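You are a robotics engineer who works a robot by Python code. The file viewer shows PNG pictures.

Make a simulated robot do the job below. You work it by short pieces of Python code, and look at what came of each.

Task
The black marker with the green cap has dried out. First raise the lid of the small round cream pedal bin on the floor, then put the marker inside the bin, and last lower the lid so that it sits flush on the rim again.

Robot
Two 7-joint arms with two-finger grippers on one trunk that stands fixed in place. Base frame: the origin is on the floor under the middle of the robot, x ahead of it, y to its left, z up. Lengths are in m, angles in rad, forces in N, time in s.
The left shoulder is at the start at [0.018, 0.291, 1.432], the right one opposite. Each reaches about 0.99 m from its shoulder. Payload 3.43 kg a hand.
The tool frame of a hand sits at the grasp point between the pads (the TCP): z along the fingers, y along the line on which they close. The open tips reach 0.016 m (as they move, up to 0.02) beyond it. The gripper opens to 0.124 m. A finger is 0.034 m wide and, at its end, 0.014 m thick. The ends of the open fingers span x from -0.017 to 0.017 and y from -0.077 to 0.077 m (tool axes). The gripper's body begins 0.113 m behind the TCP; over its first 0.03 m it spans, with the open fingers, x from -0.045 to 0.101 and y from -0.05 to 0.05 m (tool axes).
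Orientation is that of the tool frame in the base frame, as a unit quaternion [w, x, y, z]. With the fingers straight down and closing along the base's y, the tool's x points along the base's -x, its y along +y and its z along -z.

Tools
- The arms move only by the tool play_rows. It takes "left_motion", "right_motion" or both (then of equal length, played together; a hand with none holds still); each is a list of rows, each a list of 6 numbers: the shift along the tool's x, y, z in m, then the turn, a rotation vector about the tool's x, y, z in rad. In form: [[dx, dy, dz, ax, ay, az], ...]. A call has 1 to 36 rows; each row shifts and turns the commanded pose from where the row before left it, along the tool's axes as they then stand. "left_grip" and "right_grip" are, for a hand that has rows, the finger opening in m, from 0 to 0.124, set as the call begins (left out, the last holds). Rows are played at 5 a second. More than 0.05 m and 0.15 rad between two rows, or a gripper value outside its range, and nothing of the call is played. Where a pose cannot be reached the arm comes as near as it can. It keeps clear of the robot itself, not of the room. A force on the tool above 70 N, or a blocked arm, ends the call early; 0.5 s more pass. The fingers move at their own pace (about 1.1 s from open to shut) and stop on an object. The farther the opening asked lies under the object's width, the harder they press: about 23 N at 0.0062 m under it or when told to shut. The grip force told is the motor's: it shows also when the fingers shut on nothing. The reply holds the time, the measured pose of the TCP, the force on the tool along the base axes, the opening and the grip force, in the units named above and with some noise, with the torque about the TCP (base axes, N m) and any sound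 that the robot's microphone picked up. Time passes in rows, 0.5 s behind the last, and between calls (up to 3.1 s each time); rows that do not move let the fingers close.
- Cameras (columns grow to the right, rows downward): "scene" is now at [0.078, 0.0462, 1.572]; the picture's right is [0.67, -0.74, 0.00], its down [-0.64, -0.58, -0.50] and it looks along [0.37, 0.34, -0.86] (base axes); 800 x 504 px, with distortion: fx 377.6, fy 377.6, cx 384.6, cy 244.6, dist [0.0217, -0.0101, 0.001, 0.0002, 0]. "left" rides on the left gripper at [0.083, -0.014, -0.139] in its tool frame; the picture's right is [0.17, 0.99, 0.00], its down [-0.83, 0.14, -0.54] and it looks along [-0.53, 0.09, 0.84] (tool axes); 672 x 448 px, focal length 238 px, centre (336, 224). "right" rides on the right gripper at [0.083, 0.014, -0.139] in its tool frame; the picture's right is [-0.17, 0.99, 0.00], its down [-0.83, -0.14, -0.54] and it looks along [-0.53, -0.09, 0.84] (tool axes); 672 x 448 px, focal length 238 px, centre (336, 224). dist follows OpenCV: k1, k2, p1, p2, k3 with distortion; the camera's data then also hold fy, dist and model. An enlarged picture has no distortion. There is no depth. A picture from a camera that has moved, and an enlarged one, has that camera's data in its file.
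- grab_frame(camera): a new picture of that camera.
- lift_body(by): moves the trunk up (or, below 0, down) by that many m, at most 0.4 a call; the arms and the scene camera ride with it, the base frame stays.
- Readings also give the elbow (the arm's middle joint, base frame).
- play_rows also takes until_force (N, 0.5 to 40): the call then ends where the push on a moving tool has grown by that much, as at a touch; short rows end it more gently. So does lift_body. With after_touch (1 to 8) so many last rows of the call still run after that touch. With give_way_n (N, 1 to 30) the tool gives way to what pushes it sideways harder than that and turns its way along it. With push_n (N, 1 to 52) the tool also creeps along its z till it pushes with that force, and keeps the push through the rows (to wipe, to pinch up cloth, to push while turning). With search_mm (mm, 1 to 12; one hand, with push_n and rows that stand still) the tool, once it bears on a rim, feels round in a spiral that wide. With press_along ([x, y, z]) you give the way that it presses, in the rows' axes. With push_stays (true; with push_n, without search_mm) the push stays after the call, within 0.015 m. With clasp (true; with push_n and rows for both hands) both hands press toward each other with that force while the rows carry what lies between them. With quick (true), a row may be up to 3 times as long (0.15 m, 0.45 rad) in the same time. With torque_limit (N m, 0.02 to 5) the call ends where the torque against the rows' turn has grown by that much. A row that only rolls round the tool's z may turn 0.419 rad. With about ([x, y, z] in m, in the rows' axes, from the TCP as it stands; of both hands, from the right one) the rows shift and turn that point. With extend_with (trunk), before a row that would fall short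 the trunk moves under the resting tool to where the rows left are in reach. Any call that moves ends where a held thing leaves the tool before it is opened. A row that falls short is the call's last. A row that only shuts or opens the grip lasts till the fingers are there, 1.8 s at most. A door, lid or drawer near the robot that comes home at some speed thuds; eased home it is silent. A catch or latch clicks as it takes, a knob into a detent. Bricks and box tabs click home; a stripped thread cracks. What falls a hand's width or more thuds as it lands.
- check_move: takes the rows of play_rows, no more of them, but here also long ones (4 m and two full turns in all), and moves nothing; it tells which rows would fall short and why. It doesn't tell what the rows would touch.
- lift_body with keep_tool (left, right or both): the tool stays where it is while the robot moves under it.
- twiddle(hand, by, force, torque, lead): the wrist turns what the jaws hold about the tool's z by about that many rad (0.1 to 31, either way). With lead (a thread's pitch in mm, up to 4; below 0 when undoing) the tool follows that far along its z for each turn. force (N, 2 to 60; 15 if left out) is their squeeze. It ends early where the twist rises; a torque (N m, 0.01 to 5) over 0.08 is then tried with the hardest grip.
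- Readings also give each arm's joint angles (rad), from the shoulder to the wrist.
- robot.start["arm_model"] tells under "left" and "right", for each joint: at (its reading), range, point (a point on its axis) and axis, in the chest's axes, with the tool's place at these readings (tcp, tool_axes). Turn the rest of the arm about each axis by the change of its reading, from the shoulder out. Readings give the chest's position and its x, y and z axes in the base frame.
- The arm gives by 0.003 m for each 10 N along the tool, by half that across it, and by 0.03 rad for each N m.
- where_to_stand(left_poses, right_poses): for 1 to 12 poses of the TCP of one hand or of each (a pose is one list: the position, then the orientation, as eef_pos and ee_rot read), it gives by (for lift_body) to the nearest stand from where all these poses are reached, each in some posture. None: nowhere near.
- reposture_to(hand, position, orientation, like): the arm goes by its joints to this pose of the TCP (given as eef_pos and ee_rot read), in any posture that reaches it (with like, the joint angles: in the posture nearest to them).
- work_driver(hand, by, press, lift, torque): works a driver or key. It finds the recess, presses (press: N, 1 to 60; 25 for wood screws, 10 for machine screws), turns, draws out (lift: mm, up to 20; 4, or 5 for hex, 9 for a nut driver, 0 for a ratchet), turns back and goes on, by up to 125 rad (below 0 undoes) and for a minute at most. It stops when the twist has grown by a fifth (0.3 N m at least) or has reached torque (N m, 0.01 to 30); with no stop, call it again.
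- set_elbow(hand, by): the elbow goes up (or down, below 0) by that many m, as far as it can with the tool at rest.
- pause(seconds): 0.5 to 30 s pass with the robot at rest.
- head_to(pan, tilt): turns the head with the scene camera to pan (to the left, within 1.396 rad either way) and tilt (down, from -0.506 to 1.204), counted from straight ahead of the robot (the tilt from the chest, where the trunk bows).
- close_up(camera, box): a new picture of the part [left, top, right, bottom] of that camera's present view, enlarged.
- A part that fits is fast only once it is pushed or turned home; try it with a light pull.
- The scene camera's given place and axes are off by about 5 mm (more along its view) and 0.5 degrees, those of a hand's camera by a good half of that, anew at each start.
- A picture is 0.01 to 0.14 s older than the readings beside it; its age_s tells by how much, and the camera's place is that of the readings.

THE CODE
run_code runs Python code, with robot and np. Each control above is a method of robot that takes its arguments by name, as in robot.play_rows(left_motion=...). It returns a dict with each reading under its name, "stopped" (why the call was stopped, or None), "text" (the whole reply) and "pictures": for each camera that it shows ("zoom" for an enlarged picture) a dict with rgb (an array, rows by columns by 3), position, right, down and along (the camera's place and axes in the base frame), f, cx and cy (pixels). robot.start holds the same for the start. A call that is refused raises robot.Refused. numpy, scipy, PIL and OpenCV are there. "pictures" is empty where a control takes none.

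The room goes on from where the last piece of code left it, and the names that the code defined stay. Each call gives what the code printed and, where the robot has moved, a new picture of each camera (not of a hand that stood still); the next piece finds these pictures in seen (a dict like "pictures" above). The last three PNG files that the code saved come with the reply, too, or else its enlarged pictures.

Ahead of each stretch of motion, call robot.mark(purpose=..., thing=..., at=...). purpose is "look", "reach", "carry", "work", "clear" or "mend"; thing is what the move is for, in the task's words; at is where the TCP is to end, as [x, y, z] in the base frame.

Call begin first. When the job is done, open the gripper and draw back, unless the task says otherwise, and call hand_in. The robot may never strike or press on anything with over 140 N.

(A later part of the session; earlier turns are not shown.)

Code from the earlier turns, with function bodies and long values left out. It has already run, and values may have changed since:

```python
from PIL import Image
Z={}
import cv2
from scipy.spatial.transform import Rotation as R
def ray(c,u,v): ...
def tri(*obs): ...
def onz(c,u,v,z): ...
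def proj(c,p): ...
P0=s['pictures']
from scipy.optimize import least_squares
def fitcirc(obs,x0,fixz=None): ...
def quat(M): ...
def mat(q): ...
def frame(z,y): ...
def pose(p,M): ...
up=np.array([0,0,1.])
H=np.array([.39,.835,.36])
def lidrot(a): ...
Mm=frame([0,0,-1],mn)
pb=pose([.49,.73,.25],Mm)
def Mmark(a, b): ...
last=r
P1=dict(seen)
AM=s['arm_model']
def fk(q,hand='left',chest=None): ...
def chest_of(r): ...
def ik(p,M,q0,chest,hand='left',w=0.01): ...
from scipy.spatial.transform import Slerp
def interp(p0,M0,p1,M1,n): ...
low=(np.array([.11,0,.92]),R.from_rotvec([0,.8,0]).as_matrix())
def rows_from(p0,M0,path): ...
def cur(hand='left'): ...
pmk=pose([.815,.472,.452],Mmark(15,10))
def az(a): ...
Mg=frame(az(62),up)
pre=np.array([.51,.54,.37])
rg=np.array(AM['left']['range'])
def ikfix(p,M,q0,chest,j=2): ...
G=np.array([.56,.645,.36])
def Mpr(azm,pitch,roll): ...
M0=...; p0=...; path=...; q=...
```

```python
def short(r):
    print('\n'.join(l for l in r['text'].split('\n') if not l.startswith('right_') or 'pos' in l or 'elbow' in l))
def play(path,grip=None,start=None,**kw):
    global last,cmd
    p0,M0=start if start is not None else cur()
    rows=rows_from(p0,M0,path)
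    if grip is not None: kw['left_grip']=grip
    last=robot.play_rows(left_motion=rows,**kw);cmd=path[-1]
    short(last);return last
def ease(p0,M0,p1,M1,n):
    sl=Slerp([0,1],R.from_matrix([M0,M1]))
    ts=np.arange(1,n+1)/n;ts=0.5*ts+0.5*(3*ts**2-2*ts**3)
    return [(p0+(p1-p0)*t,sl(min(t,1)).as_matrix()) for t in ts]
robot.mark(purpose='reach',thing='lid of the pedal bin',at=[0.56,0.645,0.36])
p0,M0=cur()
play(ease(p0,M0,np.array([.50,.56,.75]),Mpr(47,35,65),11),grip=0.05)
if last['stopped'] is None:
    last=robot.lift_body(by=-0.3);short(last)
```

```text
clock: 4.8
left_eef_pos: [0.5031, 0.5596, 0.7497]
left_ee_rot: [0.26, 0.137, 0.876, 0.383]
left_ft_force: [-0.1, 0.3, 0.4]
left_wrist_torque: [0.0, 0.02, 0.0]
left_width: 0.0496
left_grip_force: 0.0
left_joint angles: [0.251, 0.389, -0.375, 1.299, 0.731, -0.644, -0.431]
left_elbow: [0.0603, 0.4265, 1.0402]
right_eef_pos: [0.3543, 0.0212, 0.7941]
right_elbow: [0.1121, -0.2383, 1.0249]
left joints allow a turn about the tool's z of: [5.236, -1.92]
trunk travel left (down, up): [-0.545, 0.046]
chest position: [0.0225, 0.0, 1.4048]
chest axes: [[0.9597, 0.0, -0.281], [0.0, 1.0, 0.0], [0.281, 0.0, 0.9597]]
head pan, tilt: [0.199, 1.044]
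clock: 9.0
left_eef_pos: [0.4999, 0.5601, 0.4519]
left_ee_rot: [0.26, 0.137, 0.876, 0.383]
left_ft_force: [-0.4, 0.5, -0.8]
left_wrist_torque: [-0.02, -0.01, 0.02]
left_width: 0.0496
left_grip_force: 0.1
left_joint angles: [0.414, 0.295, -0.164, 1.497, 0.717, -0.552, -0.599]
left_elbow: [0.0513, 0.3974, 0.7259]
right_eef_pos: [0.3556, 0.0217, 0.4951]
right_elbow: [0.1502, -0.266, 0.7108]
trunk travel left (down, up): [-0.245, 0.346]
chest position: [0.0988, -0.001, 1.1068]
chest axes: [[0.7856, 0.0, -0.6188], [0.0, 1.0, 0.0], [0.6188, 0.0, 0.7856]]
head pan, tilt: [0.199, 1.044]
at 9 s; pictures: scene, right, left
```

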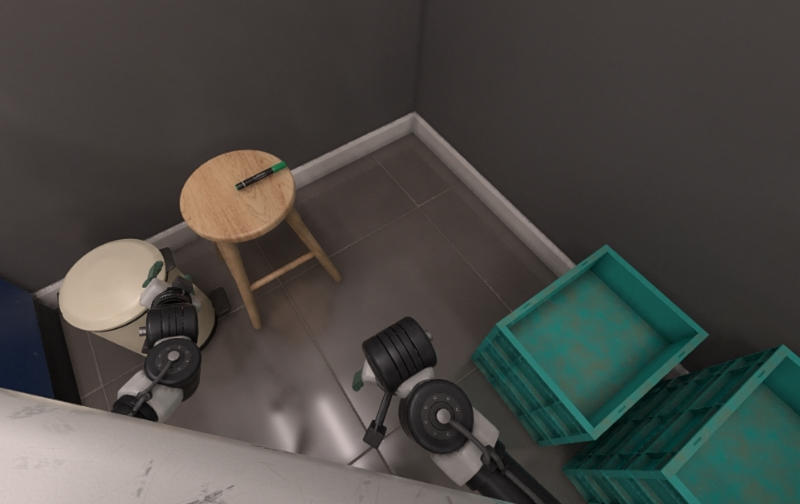

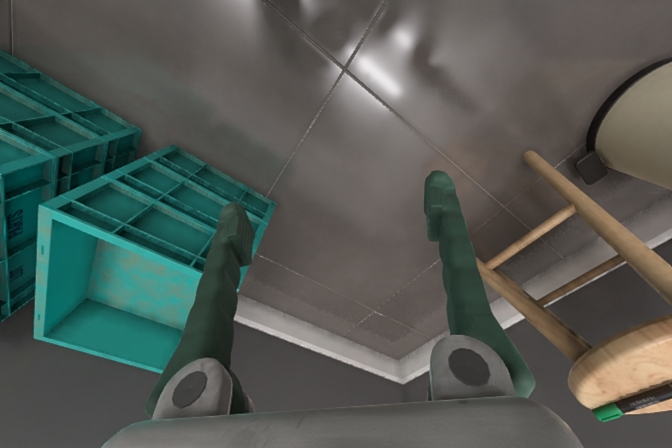

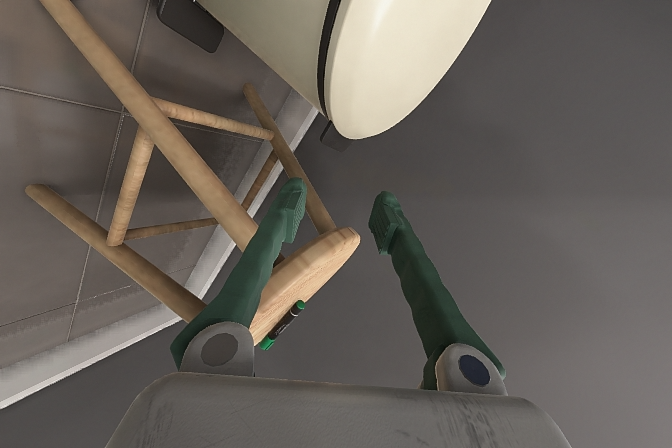

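```python
P2=dict(seen)
def zoom(name,cam,box):
    Z[name]=robot.close_up(camera=cam,box=box)['pictures']['zoom'];Image.fromarray(Z[name]['rgb']).save(name+'.png')
zoom('l2_tab','left',[290,100,380,160])
zoom('s2_bin','scene',[45,225,235,345])
zoom('s2_mk','scene',[175,140,315,230])
Mg=Mpr(58,0,90)
ps=[pose(H+lidrot(a)@(G-H),lidrot(a)@Mg) for a in np.radians([0,30,60,90,110])]
print(robot.where_to_stand(left_poses=ps)['text'])
print(robot.where_to_stand(left_poses=ps+[pmk,pb])['text'])
print(robot.where_to_stand(left_poses=ps+[pmk,pose([.49,.73,.15],Mm)])['text'])
```

```text
by: -0.2
by: -0.2
by: None
at 9 s; pictures: scene, l2_tab.png, s2_bin.png, s2_mk.png
```

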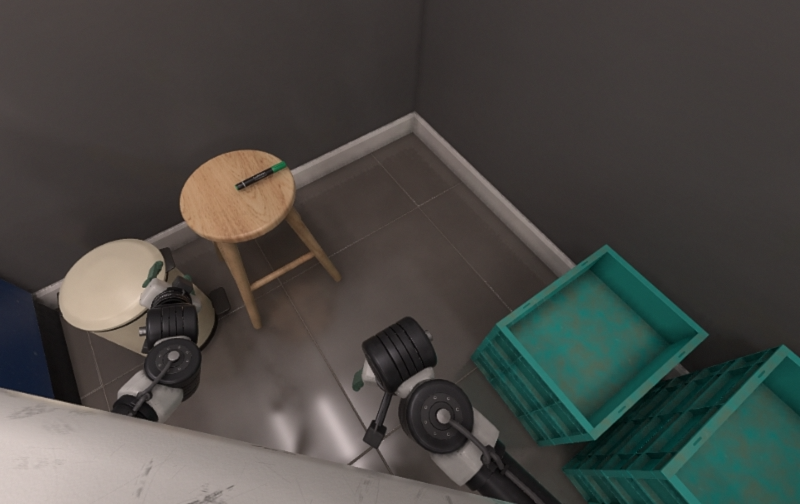

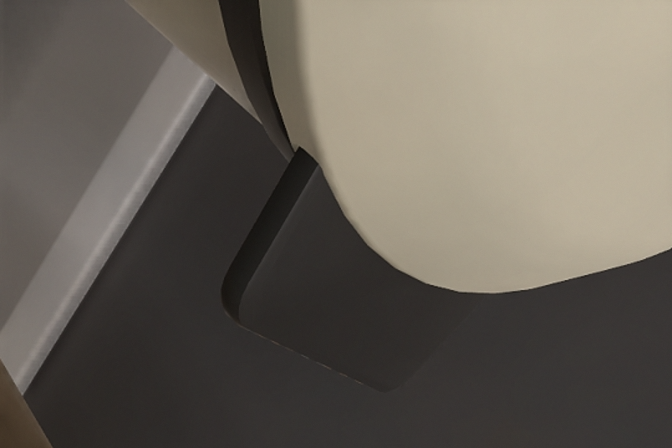

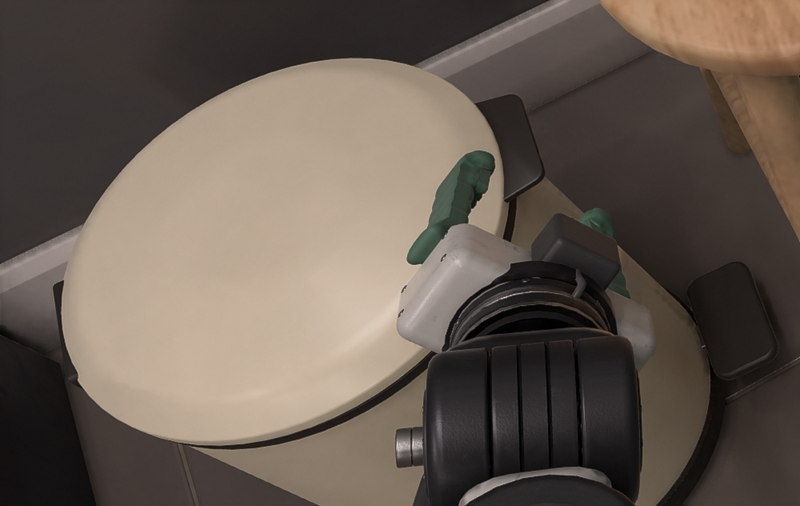

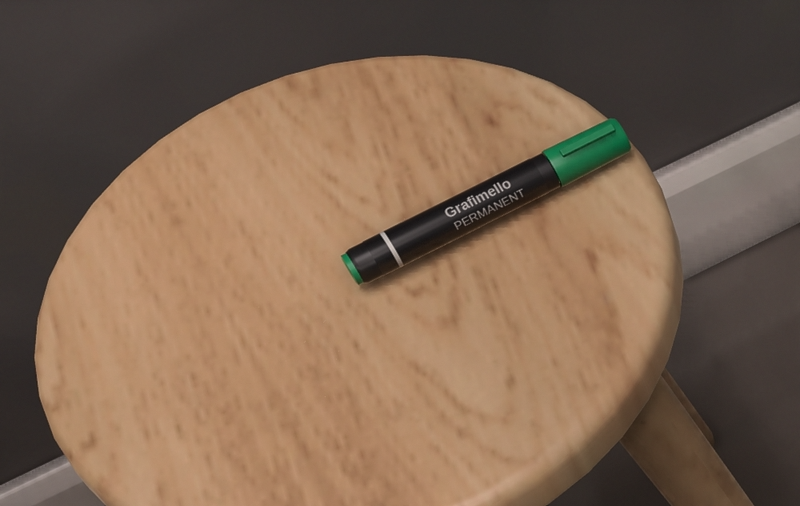

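```python
zoom('l2_mk','left',[235,285,345,358])
last=robot.lift_body(by=-0.2,keep_tool='left');short(last)
print('near outer',tri((Z['l2_tab'],232,321),(Z['s2_bin'],547,176),(Z['s_bin'],536,171)))
print('far outer',tri((Z['l2_tab'],394,396),(Z['s2_bin'],519,92),(Z['s_bin'],506,93)))
print('near inner',tri((Z['l2_tab'],318,165),(Z['s2_bin'],505,200),(Z['s_bin'],502,190)))
```

```text
clock: 12.4
left_eef_pos: [0.5, 0.5601, 0.4519]
left_ee_rot: [0.26, 0.137, 0.876, 0.382]
left_ft_force: [-0.1, 0.0, -0.1]
left_wrist_torque: [0.0, 0.05, 0.01]
left_width: 0.0496
left_grip_force: 0.1
left_joint angles: [0.382, 0.349, -0.065, 2.26, 1.103, -0.953, -1.185]
left_elbow: [0.0474, 0.4219, 0.5413]
right_eef_pos: [0.3532, 0.0209, 0.294]
right_elbow: [0.1893, -0.2893, 0.4972]
trunk travel left (down, up): [-0.045, 0.546]
chest position: [0.16, 0.0002, 0.8971]
chest axes: [[0.6768, 0.0, -0.7362], [0.0, 1.0, 0.0], [0.7362, 0.0, 0.6768]]
head pan, tilt: [0.199, 1.044]
near outer (array([0.5676, 0.6288, 0.3507]), [0.007374415523288567, 0.0035226347574223264, 0.004084269391378665])
far outer (array([0.6191, 0.6733, 0.3502]), [0.006747114738355074, 0.0027855178197178326, 0.004374583076505198])
near inner (array([0.5484, 0.6459, 0.3501]), [0.0068931855165014376, 0.0030456432744632726, 0.004695774997885913])
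at 12 s; pictures: scene, right, l2_mk.png
```

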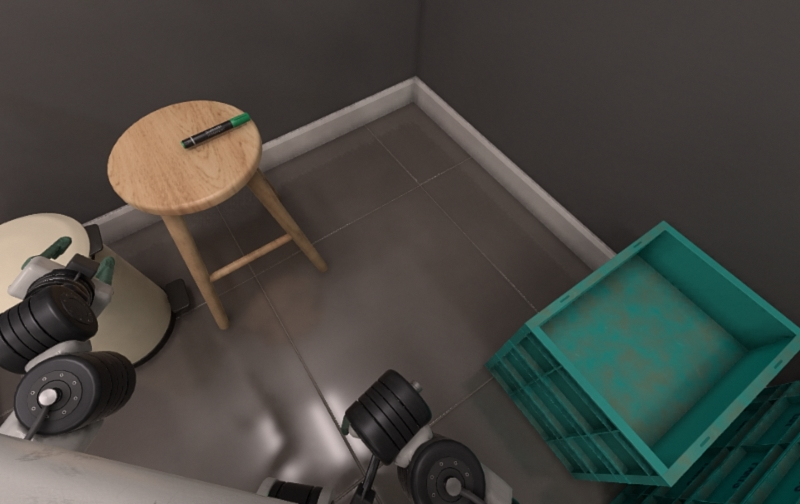

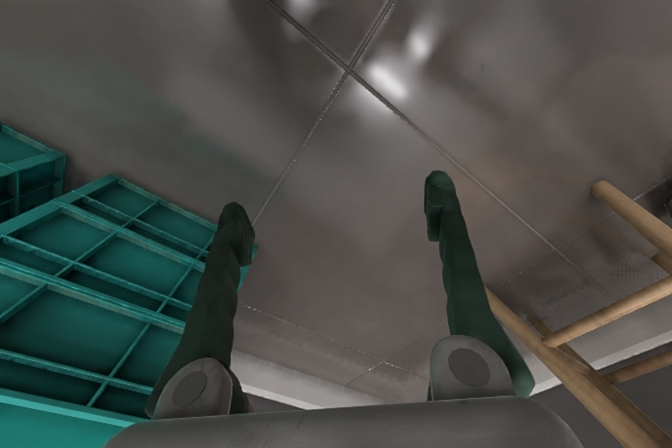

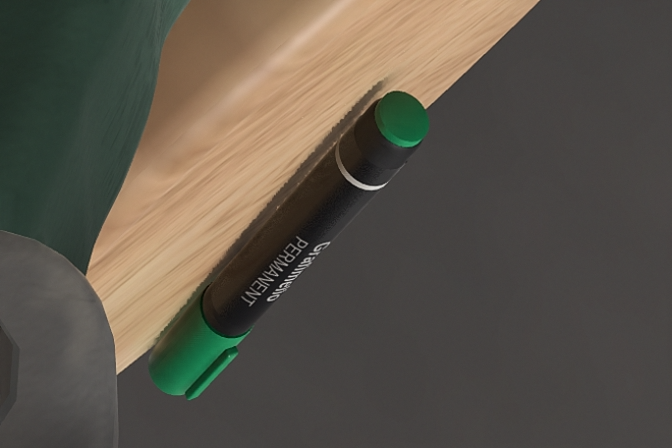

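```python
P3=dict(seen)
zoom('s3_mk','scene',[160,90,280,165])
cp,cR=chest_of(last)
d=cR.T@(np.array([.56,.68,.45])-P3['scene']['position']);print(P3['scene']['position'],P3['scene']['along'],np.arctan2(d[1],d[0]),np.arctan2(-d[2],np.hypot(d[0],d[1])))
a=P3['scene']['along'];print(np.arctan2(a[1],a[0]),np.arcsin(-a[2]), cR.T@a)
d=np.array([.56,.68,.45])-P3['scene']['position'];print(np.arctan2(d[1],d[0]),np.arctan2(-d[2],np.hypot(d[0],d[1])))
```

```text
[0.3143 0.0136 0.9953] [ 0.4937  0.0996 -0.8639] 0.8651711541415588 0.21172418254146602
0.19906994791169344 1.0429622653995996 [ 0.9701  0.0996 -0.2212]
1.21756257075668 0.6547684471943479
at 12 s; pictures: s3_mk.png
```

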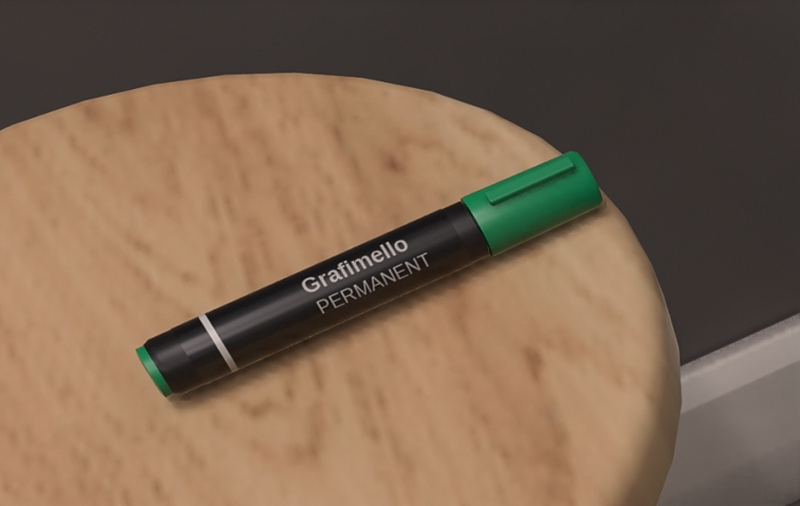

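```python
robot.mark(purpose='look',thing='pedal bin',at=[0.5,0.56,0.452])
last=robot.head_to(pan=1.15,tilt=0.68);short(last)
P4={'scene':robot.grab_frame(camera='scene')['pictures']['scene'],'left':robot.grab_frame(camera='left')['pictures']['left']}
print({k:v for k,v in P4['scene'].items() if k!='rgb'})
```

```text
clock: 14.0
left_eef_pos: [0.5009, 0.5585, 0.4511]
left_ee_rot: [0.26, 0.137, 0.876, 0.382]
left_ft_force: [-0.2, -0.6, 0.4]
left_wrist_torque: [0.03, -0.03, 0.02]
left_width: 0.0496
left_grip_force: 0.0
left_joint angles: [0.382, 0.347, -0.065, 2.258, 1.103, -0.951, -1.183]
left_elbow: [0.049, 0.4192, 0.5417]
right_eef_pos: [0.3532, 0.0208, 0.2937]
right_elbow: [0.1893, -0.2893, 0.4972]
trunk travel left (down, up): [-0.045, 0.546]
chest position: [0.16, 0.0002, 0.8973]
chest axes: [[0.6768, 0.0, -0.7362], [0.0, 1.0, 0.0], [0.7362, 0.0, 0.6768]]
head pan, tilt: [1.148, 0.679]
{'position': array([0.2831, 0.0807, 1.0244]), 'right': array([ 0.9123, -0.4096,  0.    ]), 'down': array([-0.2574, -0.5733, -0.7779]), 'along': array([ 0.3186,  0.7097, -0.6284]), 'f': 377.6, 'cx': 384.6, 'cy': 244.6, 'fy': 377.6, 'dist': array([ 0.0217, -0.0101,  0.001 ,  0.0002,  0.    ]), 'model': 'radial', 'age_s': 0.034}
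at 14 s; pictures: scene
```

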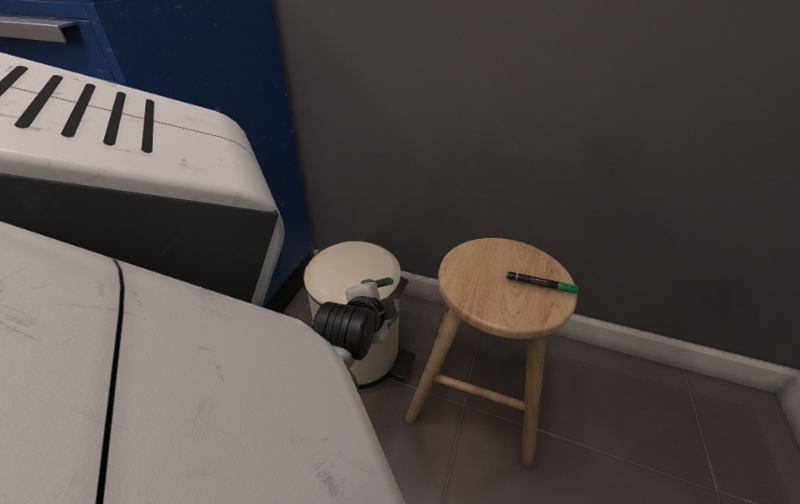

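```python
zoom('s4_bin','scene',[290,230,430,320])
zoom('s4_mk','scene',[485,245,605,320])
zoom('l4_tab','left',[290,100,380,160])
im=np.clip((Z['l4_tab']['rgb']/255.)**.55*255,0,255).astype(np.uint8);Image.fromarray(im).save('l4_tab.png')
```

```text
at 14 s; pictures: s4_bin.png, s4_mk.png, l4_tab.png
```

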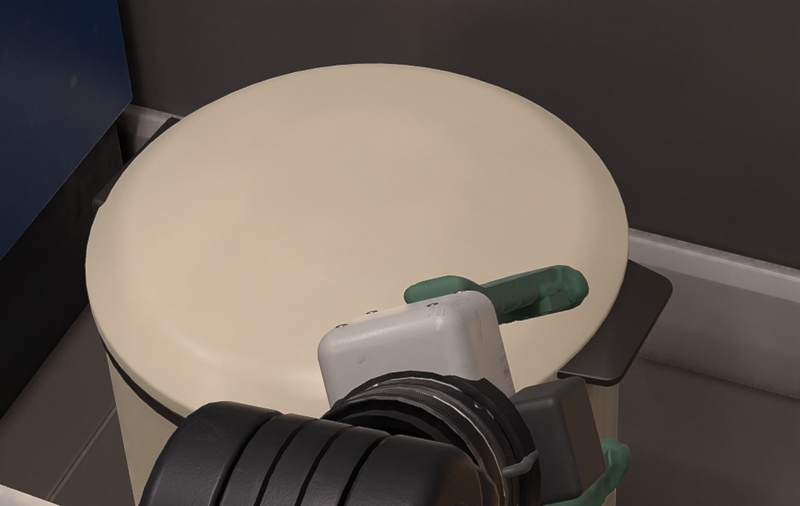

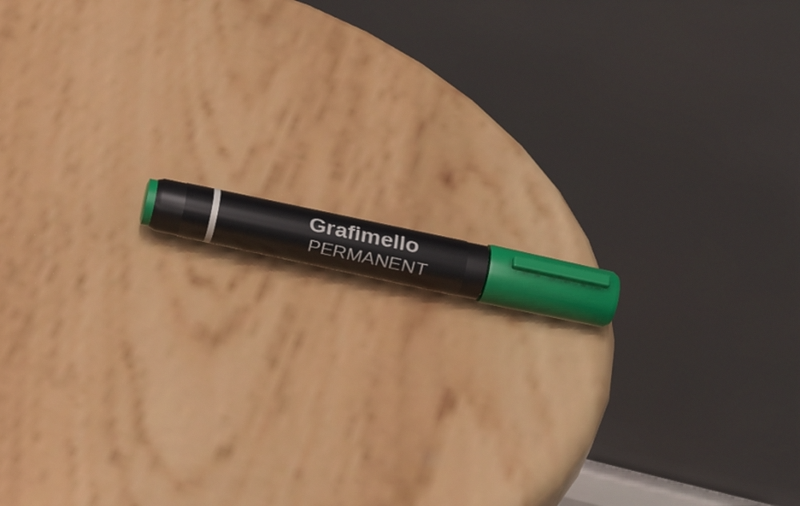

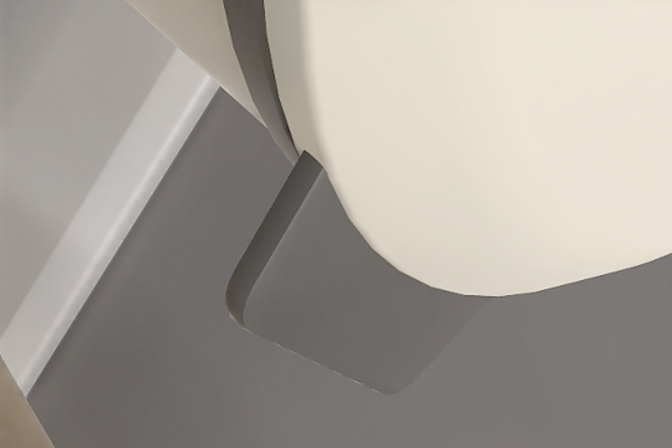

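```python
C_=dict(Z);C_.update(l0=P0['left'],r0=P0['right'],s0=P0['scene'],l1=P1['left'],r1=P1['right'],s1=P1['scene'],l2=P2['left'],r2=P2['right'],s2=P2['scene'],r3=P3['right'],s3=P3['scene'],s4=P4['scene'])
OBS={
'tail':dict(l_st=(346,280),r_st=(331,263),s_st=(379,240),s2_mk=(350,269),s3_mk=(153,372),s4_mk=(146,202),l2_mk=(403,118)),
'G':dict(l_st=(274,322),r_st=(258,322),s_st=(470,231),s2_mk=(450,212),s3_mk=(310,284),s4_mk=(317,225),l2_mk=(322,248)),
'T':dict(l_st=(227,332),r_st=(204,346),s_st=(525,238),s2_mk=(520,193),s3_mk=(424,260),s4_mk=(421,268),l2_mk=(248,301)),
'P':dict(l_st=(267,311),r_st=(248,315),s_st=(471,242),s2_mk=(458,225),s3_mk=(324,305),s4_mk=(314,245),l2_mk=(301,243)),
'no':dict(l2_tab=(235,319),l4_tab=(238,322),s2_bin=(546,175),s_bin=(535,170),s4_bin=(617,381),r_bin=(425,323),l_bin=(216,333)),
'fo':dict(l2_tab=(394,396),l4_tab=(398,399),s2_bin=(519,92),s_bin=(506,93),s4_bin=(676,281),r_bin=(453,372),l_bin=(240,379)),
'ni':dict(l2_tab=(318,165),l4_tab=(322,169),s2_bin=(505,199),s_bin=(502,189),s4_bin=(558,372),r_bin=(453,303)),
'fi':dict(s2_bin=(475,102),s_bin=(470,100),s4_bin=(630,259)),
'x1':dict(l0=(243,95),r0=(342,68),r2=(346,68),r3=(349,71),l1=(238,96),r1=(342,68)),
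'x2':dict(s1=(417,227),s2=(419,206),s3=(420,185),s0=(535,266),r0=(367,257)),
'cor':dict(l0=(263,342),r0=(389,321),s0=(571,189),s1=(416,148),s2=(414,112),s3=(415,76),r2=(403,383)),
'hf':dict(s4_bin=(173,116),s2_bin=(54,285),l_bin=(522,267),s_bin=(111,264)),
'hn':dict(s4_bin=(93,200),s2_bin=(63,377),l_bin=(509,211)),
}
def corr(c,e):
    c=dict(c);B=np.stack([c['right'],c['down'],c['along']],1)
    B2=B@R.from_rotvec(e[:3]).as_matrix()
    c['position']=c['position']+B@e[3:];c['right'],c['down'],c['along']=B2.T
    return c
def bundle():
    names=list(OBS);X0=np.array([tri(*[(C_[k],*uv) for k,uv in OBS[n].items()])[0] for n in names])
    def f(x):
        E={'s':x[:6],'l':x[6:12],'r':x[12:18]};X=x[18:].reshape(-1,3);res=[]
        cc={k:corr(c,E[k[0]]) for k,c in C_.items()}
        for n,p in zip(names,X):
            for k,uv in OBS[n].items():
                c=cc[k];d=np.linalg.norm(p-c['position']);sg=np.hypot(1.2,c['f']*np.hypot(0.0008/d,.001))
                res+=list((proj(c,p)-uv)/sg)
            if n[0]=='x': res.append(p[2]/.001)
        res+=list(x[:6]/[.007,.007,.007,.004,.004,.007])+list(x[6:12]/[.004,.004,.004,.0025,.0025,.004])+list(x[12:18]/[.004,.004,.004,.0025,.0025,.004])
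        return np.array(res)
    r=least_squares(f,np.r_[np.zeros(18),X0.ravel()],loss='soft_l1')
    E={'s':r.x[:6],'l':r.x[6:12],'r':r.x[12:18]};X=dict(zip(names,r.x[18:].reshape(-1,3)))
    print('rms',np.sqrt(np.mean(r.fun**2)),np.abs(r.fun).max());print(E)
    for n in X: print(n,X[n])
    return E,X
E,X=bundle()
```

```text
rms 0.5560183296793175 2.3442313518728763
{'s': array([-0.0045,  0.0011,  0.0064, -0.0046,  0.0012, -0.0091]), 'l': array([-0.0025,  0.0021,  0.0048, -0.0024,  0.003 , -0.0011]), 'r': array([-0.0068,  0.0001, -0.002 ,  0.0008, -0.0001,  0.0066])}
tail [0.761  0.5084 0.4583]
G [0.7956 0.4708 0.4666]
T [0.8158 0.4457 0.4623]
P [0.7929 0.4673 0.4618]
no [0.5595 0.6274 0.3594]
fo [0.6115 0.6714 0.3578]
ni [0.5408 0.6436 0.3586]
fi [0.5984 0.6909 0.3612]
x1 [0.2767 0.0567 0.0001]
x2 [ 1.1257  0.0585 -0.    ]
cor [1.5501 0.1457 0.0948]
hf [0.4392 0.8762 0.3592]
hn [0.3889 0.837  0.356 ]
at 14 s; pictures: none, as the robot has not moved
```

```python
def cc(k): 
    c=Z[k] if k in Z else C_[k]
    return corr(c,E[k[0]])
rim=[(cc('s2_bin'),u,v) for u,v in [(200,445),(250,441),(300,429),(350,408),(400,377),(425,356),(509,215)]]+[(cc('s4_bin'),u,v) for u,v in [(100,333),(120,365),(150,394),(180,414)]]+[(cc('s_bin'),u,v) for u,v in [(440,335),(470,297),(495,245),(503,205)]]+[(cc('l4_tab'),u,v) for u,v in [(265,5),(268,60),(280,110),(298,152)]]+[(cc('l2'),u,v) for u,v in [(341,0),(332,32),(326,62)]]+[(cc('r_bin'),u,v) for u,v in [(660,59),(600,92),(550,132),(500,187),(465,240),(447,290)]]+[(cc('l_bin'),u,v) for u,v in [(330,196),(370,181),(410,175),(450,180)]]
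print(fitcirc(rim,[.49,.75,.12,.355]))
c=cc('l4_tab')
for uv in [(238,322),(322,169),(398,399)]: print(onz(c,*uv,.359))
p=onz(c,322,169,.359)
for t in [.004,.005,.006]: print(t,proj(c,p-[0,0,t]))
print('cab',tri((cc('l0'),512,105),(cc('l1'),519,105)))
print([onz(cc('l0'),u,v,0) for u,v in [(496,104),(522,195)]],[onz(cc('l0'),u,v,0.1) for u,v in [(512,105),(541,207)]],onz(cc('s4_bin'),133,100,.1))
```

```text
(array([0.4935, 0.7574, 0.1255, 0.3561]), array([ 0.0008, -0.0001, -0.0001,  0.0001,  0.0005,  0.0003, -0.0003,
       -0.0002,  0.0004,  0.0008,  0.0011,  0.0017,  0.0004, -0.0006,
       -0.0011,  0.0007,  0.001 ,  0.0005, -0.0005,  0.0021,  0.0018,
        0.0015,  0.0001, -0.0007, -0.0024, -0.004 , -0.0022,  0.0006,
       -0.0012, -0.0005,  0.0001, -0.0004]))
[0.5604 0.6282 0.359 ]
[0.54   0.6427 0.359 ]
[0.6087 0.6693 0.359 ]
0.004 [302.858 151.724]
0.005 [298.0585 147.4294]
0.006 [293.2676 143.1426]
cab (array([0.1584, 0.8752, 0.1101]), [0.0011472219197093951, 0.0011472219197094517])
[array([0.1653, 0.8953, 0.    ]), array([0.4613, 1.1796, 0.    ])] [array([0.1595, 0.8823, 0.1   ]), array([0.462 , 1.1865, 0.1   ])] [0.4835 1.2134 0.1   ]
at 14 s; pictures: none, as the robot has not moved
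```

```python
fr=az(-50);ax=az(40)
O=np.array([.585,.649,.357]);H=O-0.266*fr;H[2]=.355
Mg=Mpr(50,0,90);G=O+0.003*fr-0.018*ax
pre=G-0.055*Mg[:,2]
print(G,pre,H)
p0,M0=cur()
def bez(p0,M0,pc,p1,M1,n,rot_end=1.0):
    sl=Slerp([0,1],R.from_matrix([M0,M1]))
    ts=np.arange(1,n+1)/n;ts=0.5*ts+0.5*(3*ts**2-2*ts**3)
    return [((1-t)**2*p0+2*t*(1-t)*pc+t*t*p1,sl(min(t/rot_end,1)).as_matrix()) for t in ts]
pathA=bez(p0,M0,pre-0.04*Mg[:,2],pre,Mg,8)
def lidpose(a): return H+lidrot(a)@(G-H),lidrot(a)@Mg
sw=[lidpose(a) for a in np.radians(np.arange(0,121,8))]
print(robot.check_move(left_motion=rows_from(p0,M0,pathA+sw))['text'])
q=np.array(last['left_joint angles']);ch=chest_of(last)
for p,M in pathA+sw:
    q,e=ik(p,M,q,ch);print(np.round(p,3),np.round(q,2),round(e,4),np.round(fk(q,chest=ch)[2][3],2))
```

```text
[0.5731 0.6351 0.357 ] [0.5378 0.593  0.357 ] [0.414  0.8528 0.355 ]
every row is in reach
[0.503 0.559 0.436] [ 0.37  0.34 -0.1   2.2   1.09 -0.85 -1.16] 0.0 [0.04 0.42 0.54]
[0.506 0.561 0.417] [ 0.37  0.33 -0.14  2.1   1.08 -0.71 -1.13] 0.0 [0.04 0.41 0.54]
[0.51  0.564 0.397] [ 0.39  0.32 -0.18  1.98  1.09 -0.55 -1.11] 0.0 [0.05 0.41 0.54]
[0.516 0.569 0.381] [ 0.42  0.31 -0.22  1.85  1.1  -0.4  -1.09] 0.0 [0.06 0.4  0.53]
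[0.522 0.575 0.368] [ 0.46  0.3  -0.25  1.71  1.12 -0.27 -1.07] 0.0 [0.07 0.4  0.53]
[0.528 0.582 0.361] [ 0.5   0.29 -0.26  1.58  1.14 -0.15 -1.06] 0.0 [0.08 0.39 0.52]
[0.534 0.588 0.358] [ 0.54  0.29 -0.27  1.48  1.16 -0.05 -1.04] 0.0 [0.1  0.39 0.52]
[0.538 0.593 0.357] [ 0.56  0.29 -0.28  1.4   1.17  0.01 -1.03] 0.0 [0.11 0.39 0.52]
[0.573 0.635 0.357] [ 0.65  0.33 -0.23  1.3   1.09 -0.02 -0.98] 0.0 [0.14 0.41 0.52]
[0.571 0.637 0.394] [ 0.58  0.37 -0.2   1.5   1.07 -0.12 -0.95] 0.0 [0.12 0.42 0.52]
[0.566 0.644 0.431] [ 0.52  0.4  -0.15  1.67  1.04 -0.21 -0.89] 0.0 [0.1  0.44 0.53]
[0.558 0.654 0.466] [ 0.46  0.44 -0.09  1.81  1.01 -0.3  -0.8 ] 0.0 [0.08 0.45 0.55]
[0.546 0.667 0.499] [ 0.39  0.48 -0.02  1.94  0.97 -0.4  -0.68] 0.0 [0.06 0.47 0.56]
[0.532 0.684 0.529] [ 0.31  0.53  0.07  2.03  0.91 -0.48 -0.52] 0.0 [0.04 0.49 0.58]
[0.515 0.704 0.556] [ 0.2   0.59  0.19  2.11  0.83 -0.55 -0.29] 0.0 [0.01 0.51 0.61]
[0.496 0.727 0.579] [ 0.07  0.64  0.33  2.15  0.72 -0.59 -0.02] 0.0 [-0.01  0.53  0.64]
[0.475 0.752 0.598] [-0.07  0.66  0.49  2.16  0.59 -0.58  0.29] 0.0 [-0.04  0.54  0.68]
[0.452 0.779 0.611] [-0.2   0.67  0.65  2.14  0.44 -0.52  0.59] 0.0 [-0.06  0.54  0.71]
[0.429 0.807 0.62 ] [-0.3   0.65  0.78  2.1   0.32 -0.43  0.86] 0.0 [-0.08  0.54  0.74]
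[0.405 0.836 0.624] [-0.35  0.63  0.88  2.02  0.23 -0.31  1.09] 0.0 [-0.09  0.54  0.75]
[0.381 0.864 0.622] [-0.37  0.61  0.94  1.93  0.17 -0.17  1.27] 0.0 [-0.1   0.53  0.76]
[0.357 0.893 0.616] [-0.36  0.6   0.98  1.81  0.12 -0.03  1.43] 0.0 [-0.1   0.53  0.75]
[0.334 0.92  0.604] [-0.33  0.6   1.    1.68  0.07  0.12  1.56] 0.0 [-0.1   0.53  0.75]
[0.313 0.946 0.587] [-0.28  0.61  1.    1.52  0.03  0.26  1.68] 0.0 [-0.09  0.53  0.73]
at 14 s; pictures: scene
```

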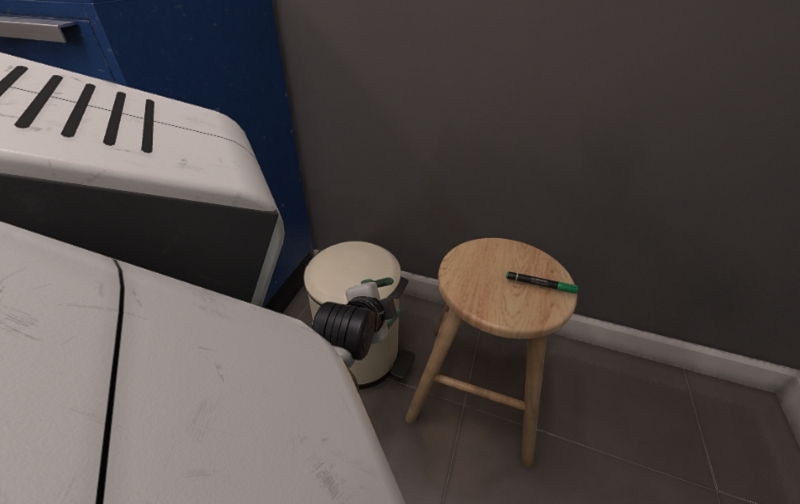

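```python
robot.mark(purpose='reach',thing='lid of the pedal bin',at=[float(x) for x in G])
play(pathA,grip=0.036)
zoom('l5_tab','left',[255,115,435,255])
```

```text
clock: 16.1
left_eef_pos: [0.5383, 0.5934, 0.3564]
left_ee_rot: [0.241, 0.244, 0.664, 0.664]
left_ft_force: [0.4, -0.4, 0.4]
left_wrist_torque: [-0.02, 0.0, 0.03]
left_width: 0.0356
left_grip_force: 0.0
left_joint angles: [0.559, 0.276, -0.253, 1.405, 1.152, 0.024, -1.042]
left_elbow: [0.103, 0.3896, 0.5162]
right_eef_pos: [0.3533, 0.0208, 0.2937]
right_elbow: [0.1893, -0.2893, 0.4972]
left joints allow a turn about the tool's z of: [2.094, -2.793]
trunk travel left (down, up): [-0.045, 0.546]
chest position: [0.1599, 0.0001, 0.8973]
chest axes: [[0.6769, 0.0, -0.7361], [0.0, 1.0, 0.0001], [0.7361, -0.0001, 0.6769]]
head pan, tilt: [1.148, 0.679]
at 16 s; pictures: scene, left, l5_tab.png
```

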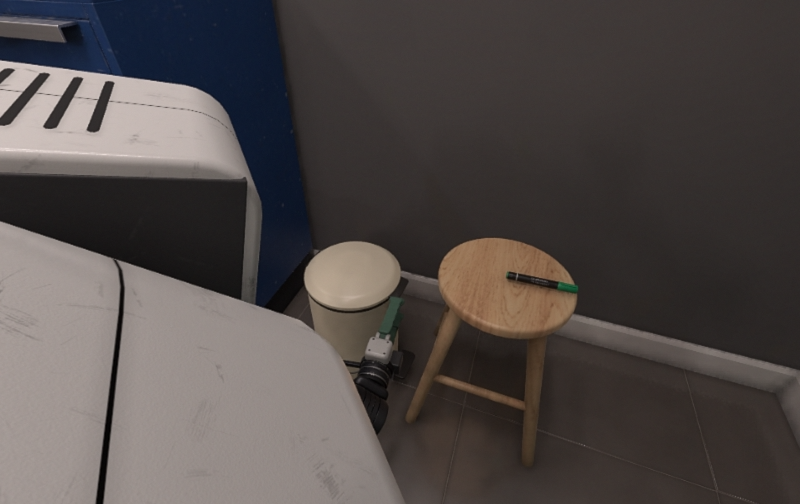

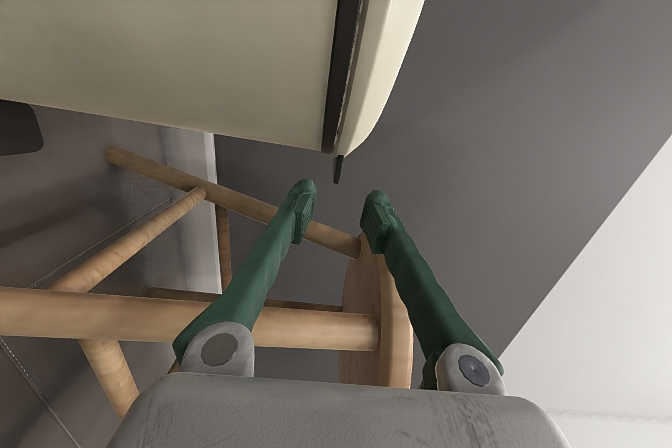

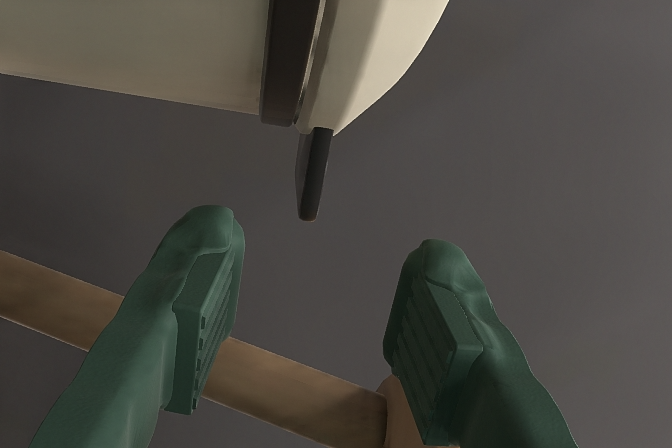

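```python
P5=dict(seen)
zoom('s5_bin','scene',[290,235,440,335])
C_.update(Z)
OBS['no']['l5_tab']=(317,222);OBS['ni']['l5_tab']=(333,129)
E,X=bundle()
def overlay(key,polys,name='ov.png',c=None):
    c=cc(key) if c is None else c
    im=np.ascontiguousarray(c['rgb']).copy()
    for i,pl in enumerate(polys):
        pl=np.array(pl);ok=(pl-c['position'])@c['along']>0.02
        uv=proj(c,pl[ok]);col=[(255,0,0),(0,255,255),(255,255,0),(255,0,255)][i%4]
        if len(uv)==1: cv2.circle(im,tuple(int(x) for x in np.round(uv[0])),3,col,1)
        else: cv2.polylines(im,[np.round(uv*16).astype(np.int32)],False,col,1,cv2.LINE_AA,4)
    Image.fromarray(im).save(name)
def circle(c,r,a=np.array([1.,0,0]),b=np.array([0,1.,0])): return [np.array(c)+r*(np.cos(t)*a+np.sin(t)*b) for t in np.linspace(0,2*np.pi,73)]
def finger(p,M,y): return [p+M@np.array(v) for v in [(-.017,y,-.06),(-.017,y,.019),(.017,y,.019),(.017,y,-.06)]]
p,M=cur()
tab=[X['ni'],X['no'],X['fo'],X['fi']]
overlay('s5_bin',[circle([.4935,.7574,.356],.1255),tab,finger(p,M,.022),finger(G,Mg,0.002)],'ov1.png')
overlay('l5_tab',[circle([.4935,.7574,.356],.1255),tab,finger(p,M,.0178),finger(p,M,-.0178)],'ov2.png')
```

```text
rms 0.5697597790630811 2.5744991655289633
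{'s': array([-0.004 ,  0.0001,  0.0066, -0.0035,  0.0016, -0.0091]), 'l': array([-0.0043,  0.0025,  0.0045, -0.0025,  0.0008, -0.0024]), 'r': array([-0.0072, -0.0001, -0.0022,  0.0007, -0.0002,  0.0066])}
tail [0.7618 0.509  0.4575]
G [0.7963 0.4713 0.466 ]
T [0.8164 0.446  0.4617]
P [0.7936 0.4677 0.4612]
no [0.5614 0.6304 0.3558]
fo [0.6127 0.6737 0.3554]
ni [0.5423 0.6465 0.3553]
fi [0.5993 0.6927 0.3594]
x1 [0.2765 0.0564 0.0001]
x2 [ 1.1259  0.0589 -0.    ]
cor [1.5493 0.1461 0.0958]
hf [0.4399 0.8801 0.3558]
hn [0.3896 0.8425 0.351 ]
at 16 s; pictures: s5_bin.png, ov1.png, ov2.png
```

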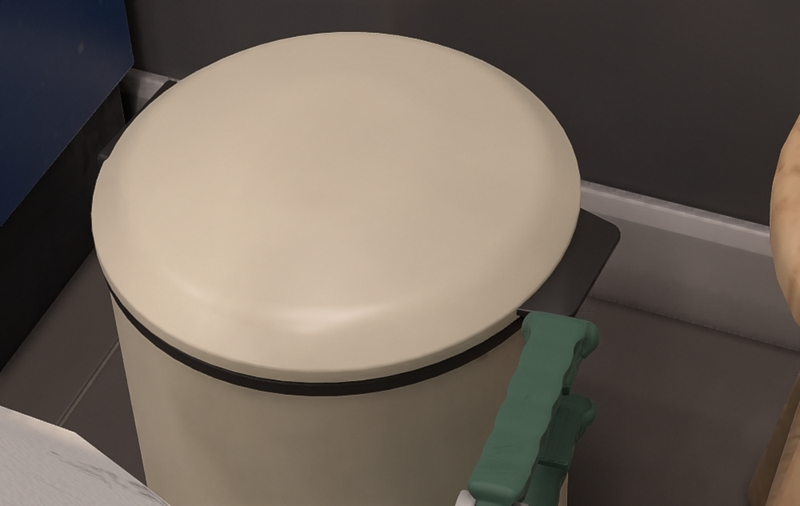

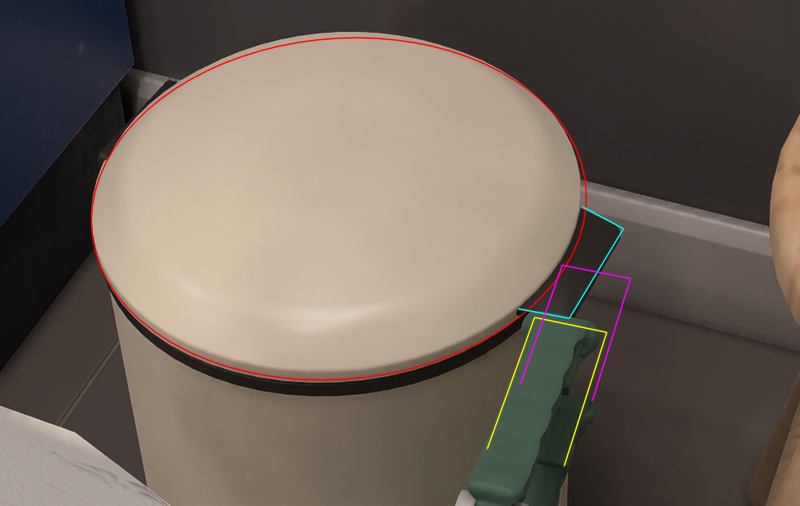

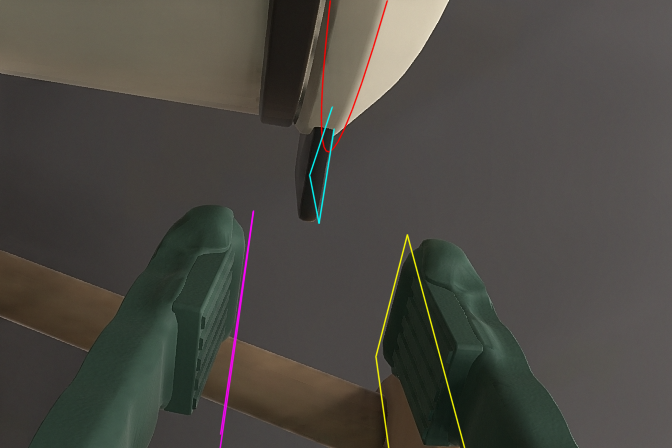

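```python
p,M=cur()
KNOWN=[('s5_bin',pre+Mg@np.array([0,.0178+.009,.016]),(561,318),(2,5))]
def bundle():
    names=list(OBS);X0=np.array([tri(*[(C_[k],*uv) for k,uv in OBS[n].items()])[0] for n in names])
    used={k for n in names for k in OBS[n]}|{k[0] for k in KNOWN}
    def f(x):
        E={'s':x[:6],'l':x[6:12],'r':x[12:18]};X=x[18:].reshape(-1,3);res=[]
        cc={k:corr(C_[k],E[k[0]]) for k in used}
        for n,p in zip(names,X):
            for k,uv in OBS[n].items():
                c=cc[k];d=np.linalg.norm(p-c['position']);sg=np.hypot(1.2,c['f']*np.hypot(0.0008/d,.001))
                res+=list((proj(c,p)-uv)/sg)
            if n[0]=='x': res.append(p[2]/.001)
        for k,p,uv,sg in KNOWN: res+=list((proj(cc[k],p)-uv)/sg)
        res+=list(x[:6]/[.007,.007,.007,.004,.004,.007])+list(x[6:12]/[.004,.004,.004,.0025,.0025,.004])+list(x[12:18]/[.004,.004,.004,.0025,.0025,.004])
        return np.array(res)
    r=least_squares(f,np.r_[np.zeros(18),X0.ravel()])
    E={'s':r.x[:6],'l':r.x[6:12],'r':r.x[12:18]};X=dict(zip(names,r.x[18:].reshape(-1,3)))
    print('rms',np.sqrt(np.mean(r.fun**2)),np.abs(r.fun).max());print(E)
    for n in X: print(n,X[n])
    return E,X
# midpoint between the pads as seen by the hand camera
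KNOWN.append(('l5_tab',Z['l5_tab']['position']+M@(np.array([0.014,0,.017])-np.array([.083,-.014,-.139])),(326,226),(3,8)))
E,X=bundle()
rimpts=[('s2_bin',[(200,445),(250,441),(300,429),(350,408),(400,377),(425,356),(509,215)]),('s5_bin',[(107,280),(130,315),(170,349),(230,373),(310,383),(380,377),(450,357),(510,324)]),('s_bin',[(440,335),(470,297),(495,245),(503,205)]),('l4_tab',[(265,5),(268,60),(280,110),(298,152)]),('l2',[(341,0),(332,32),(326,62)]),('l_bin',[(330,196),(370,181),(410,175),(450,180)])]
LC,res=fitcirc([(cc(k),u,v) for k,l in rimpts for u,v in l],[.49,.75,.12,.355]);print(LC,res)
tab=[X['ni'],X['no'],X['fo'],X['fi']]
O=(X['no']+X['fo'])/2-[0,0,.0022];print('O',O,np.linalg.norm(O[:2]-LC[:2]),np.degrees(np.arctan2(*(O[:2]-LC[:2])[::-1])))
G=O+0.003*fr-0.018*ax
overlay('s5_bin',[circle([*LC[:2],LC[3]],LC[2]),tab,finger(p,M,.022),finger(G,Mg,0.002)],'ov1.png')
overlay('l5_tab',[circle([*LC[:2],LC[3]],LC[2]),tab,finger(p,M,.0178),finger(p,M,-.0178),finger(G,Mg,0)],'ov2.png')
print(G,M.T@(G-p))
```

```text
rms 0.5856660765798263 2.0466955298267426
{'s': array([-0.0035, -0.0004,  0.008 , -0.0012,  0.0015, -0.0101]), 'l': array([-0.0045,  0.0017,  0.0058, -0.0026,  0.0019, -0.0022]), 'r': array([-0.0067, -0.0011, -0.0006,  0.0003,  0.001 ,  0.0061])}
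tail [0.7636 0.5081 0.4577]
G [0.7981 0.4702 0.4662]
T [0.8182 0.4449 0.4619]
P [0.7954 0.4666 0.4614]
no [0.5626 0.6299 0.356 ]
fo [0.6147 0.6736 0.3553]
ni [0.5439 0.6463 0.3553]
fi [0.6011 0.6921 0.3598]
x1 [0.2771 0.056  0.0001]
x2 [ 1.127   0.0573 -0.    ]
cor [1.5508 0.1437 0.0959]
hf [0.4413 0.8789 0.3574]
hn [0.3906 0.8399 0.3541]
[0.4944 0.7588 0.1242 0.3516] [ 0.0008 -0.0006 -0.0009 -0.0009 -0.0006 -0.0006  0.     -0.0003  0.0007
  0.002   0.0016  0.0006  0.0001  0.0002  0.0005  0.0012  0.0002 -0.0002
 -0.0001 -0.0004  0.0002  0.     -0.0006  0.0004 -0.     -0.0001 -0.0021
 -0.0011 -0.0001  0.    ]
O [0.5886 0.6517 0.3535] 0.14257934299102473 -48.649398711664304
[0.5768 0.6379 0.3535] [-0.0008 -0.0028  0.0588]
at 16 s; pictures: ov1.png, ov2.png
```

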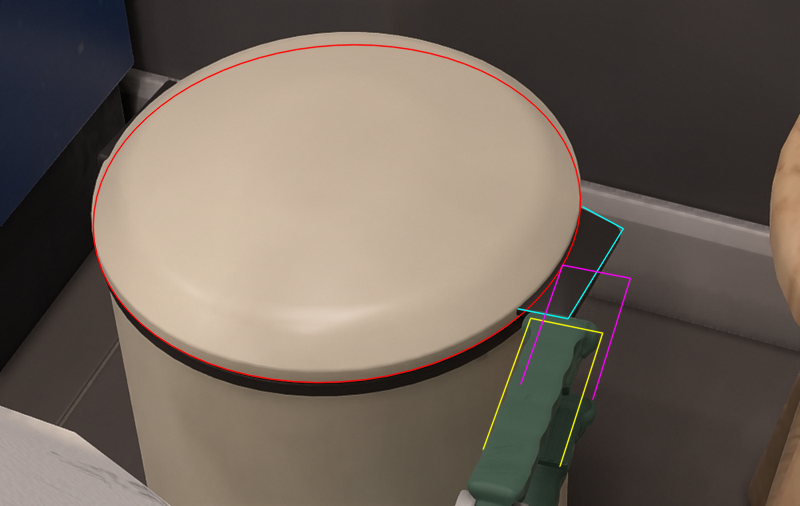

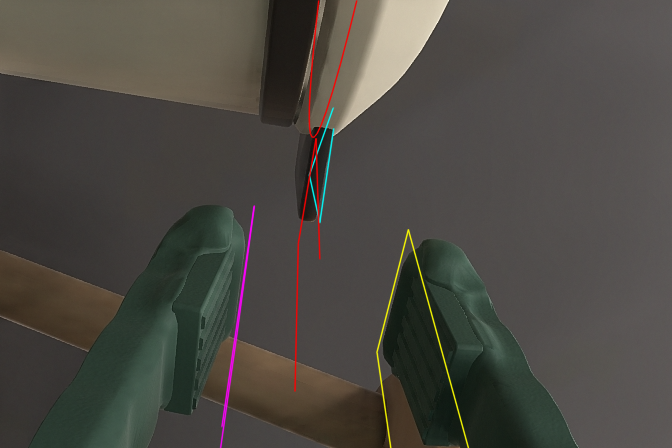

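```python
O[2]=.354
G=O+0.005*fr-0.018*ax
H=O-0.267*fr;H[2]=.352
robot.mark(purpose='reach',thing='lid of the pedal bin',at=[float(x) for x in G])
play(ease(pre,Mg,G,Mg,5),grip=0.02,start=cmd)
zoom('l6_tab','left',[285,155,405,245])
zoom('s6_bin','scene',[350,260,440,320])
```

```text
clock: 17.4
left_eef_pos: [0.5785, 0.6372, 0.3548]
left_ee_rot: [0.241, 0.244, 0.663, 0.665]
left_ft_force: [0.0, 0.0, -0.7]
left_wrist_torque: [0.01, 0.03, -0.01]
left_width: 0.0196
left_grip_force: 0.0
left_joint angles: [0.663, 0.316, -0.206, 1.274, 1.065, 0.005, -0.986]
left_elbow: [0.1406, 0.4013, 0.5156]
right_eef_pos: [0.3533, 0.0208, 0.2936]
right_elbow: [0.1893, -0.2893, 0.4972]
left joints allow a turn about the tool's z of: [2.269, -2.793]
trunk travel left (down, up): [-0.045, 0.546]
chest position: [0.16, 0.0002, 0.8973]
chest axes: [[0.6768, 0.0, -0.7362], [0.0, 1.0, 0.0], [0.7362, 0.0, 0.6768]]
head pan, tilt: [1.148, 0.679]
at 17 s; pictures: scene, left, l6_tab.png, s6_bin.png
```

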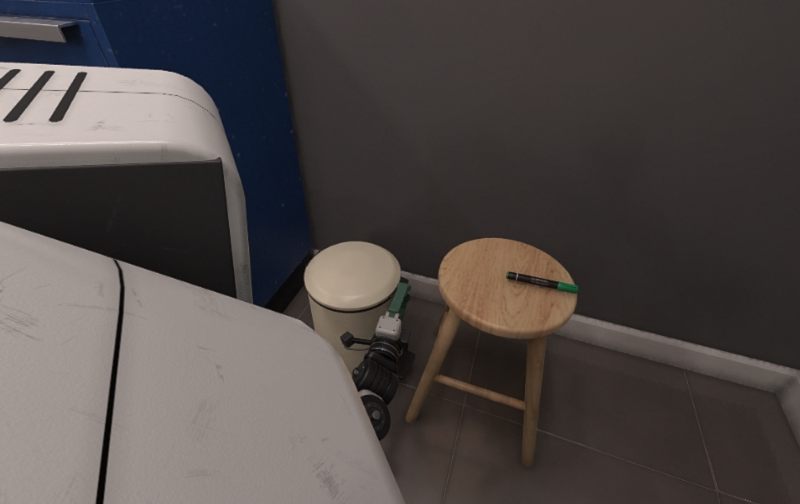

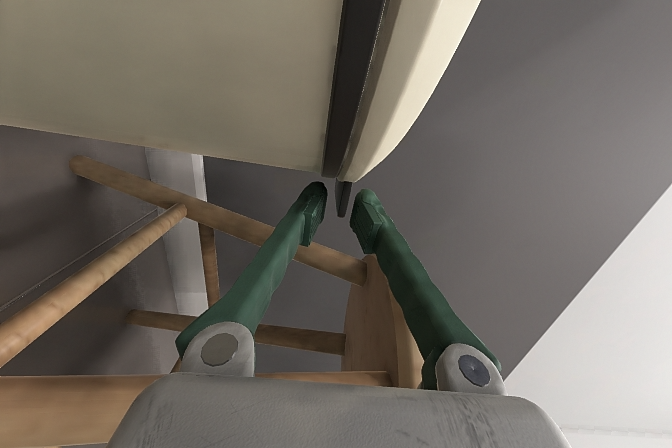

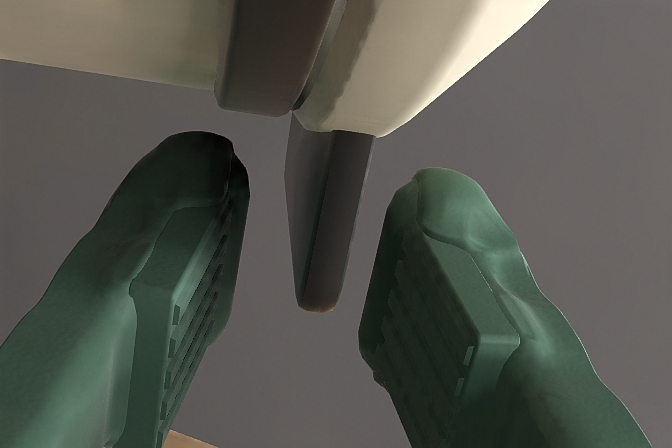

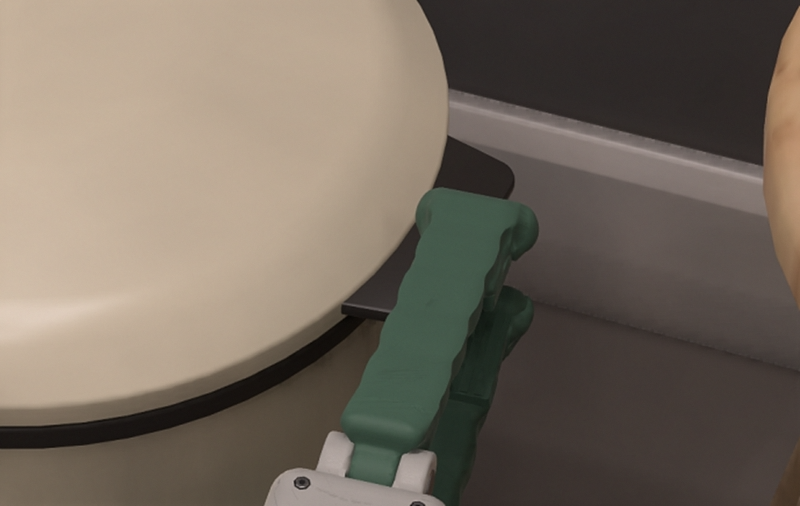

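```python
def arc(a0,a1,n):
    ts=np.arange(1,n+1)/n;ts=0.4*ts+0.6*(3*ts**2-2*ts**3)
    return [lidpose(np.radians(a0+(a1-a0)*t)) for t in ts]
robot.mark(purpose='work',thing='lid of the pedal bin',at=[float(x) for x in lidpose(np.radians(95))[0]])
play([lidpose(0.003)]+arc(0.2,50,12),grip=0.010,start=cmd)
zoom('l7_tab','left',[285,155,405,245])
zoom('s7_bin','scene',[250,180,460,330])
```

```text
clock: 20.3
left_eef_pos: [0.514, 0.7117, 0.5614]
left_ee_rot: [0.477, -0.038, 0.752, 0.454]
left_ft_force: [0.7, 0.2, -0.1]
left_wrist_torque: [-0.03, 0.01, 0.0]
left_width: 0.0093
left_grip_force: 0.1
left_joint angles: [0.188, 0.593, 0.232, 2.105, 0.784, -0.56, -0.232]
left_elbow: [0.0105, 0.5122, 0.6122]
right_eef_pos: [0.3532, 0.0208, 0.2936]
right_elbow: [0.1893, -0.2893, 0.4972]
left joints allow a turn about the tool's z of: [2.967, -3.491]
trunk travel left (down, up): [-0.045, 0.546]
chest position: [0.1599, 0.0002, 0.8973]
chest axes: [[0.6768, -0.0001, -0.7361], [0.0001, 1.0, 0.0], [0.7361, 0.0, 0.6768]]
head pan, tilt: [1.148, 0.679]
at 20 s; pictures: scene, left, l7_tab.png, s7_bin.png
```

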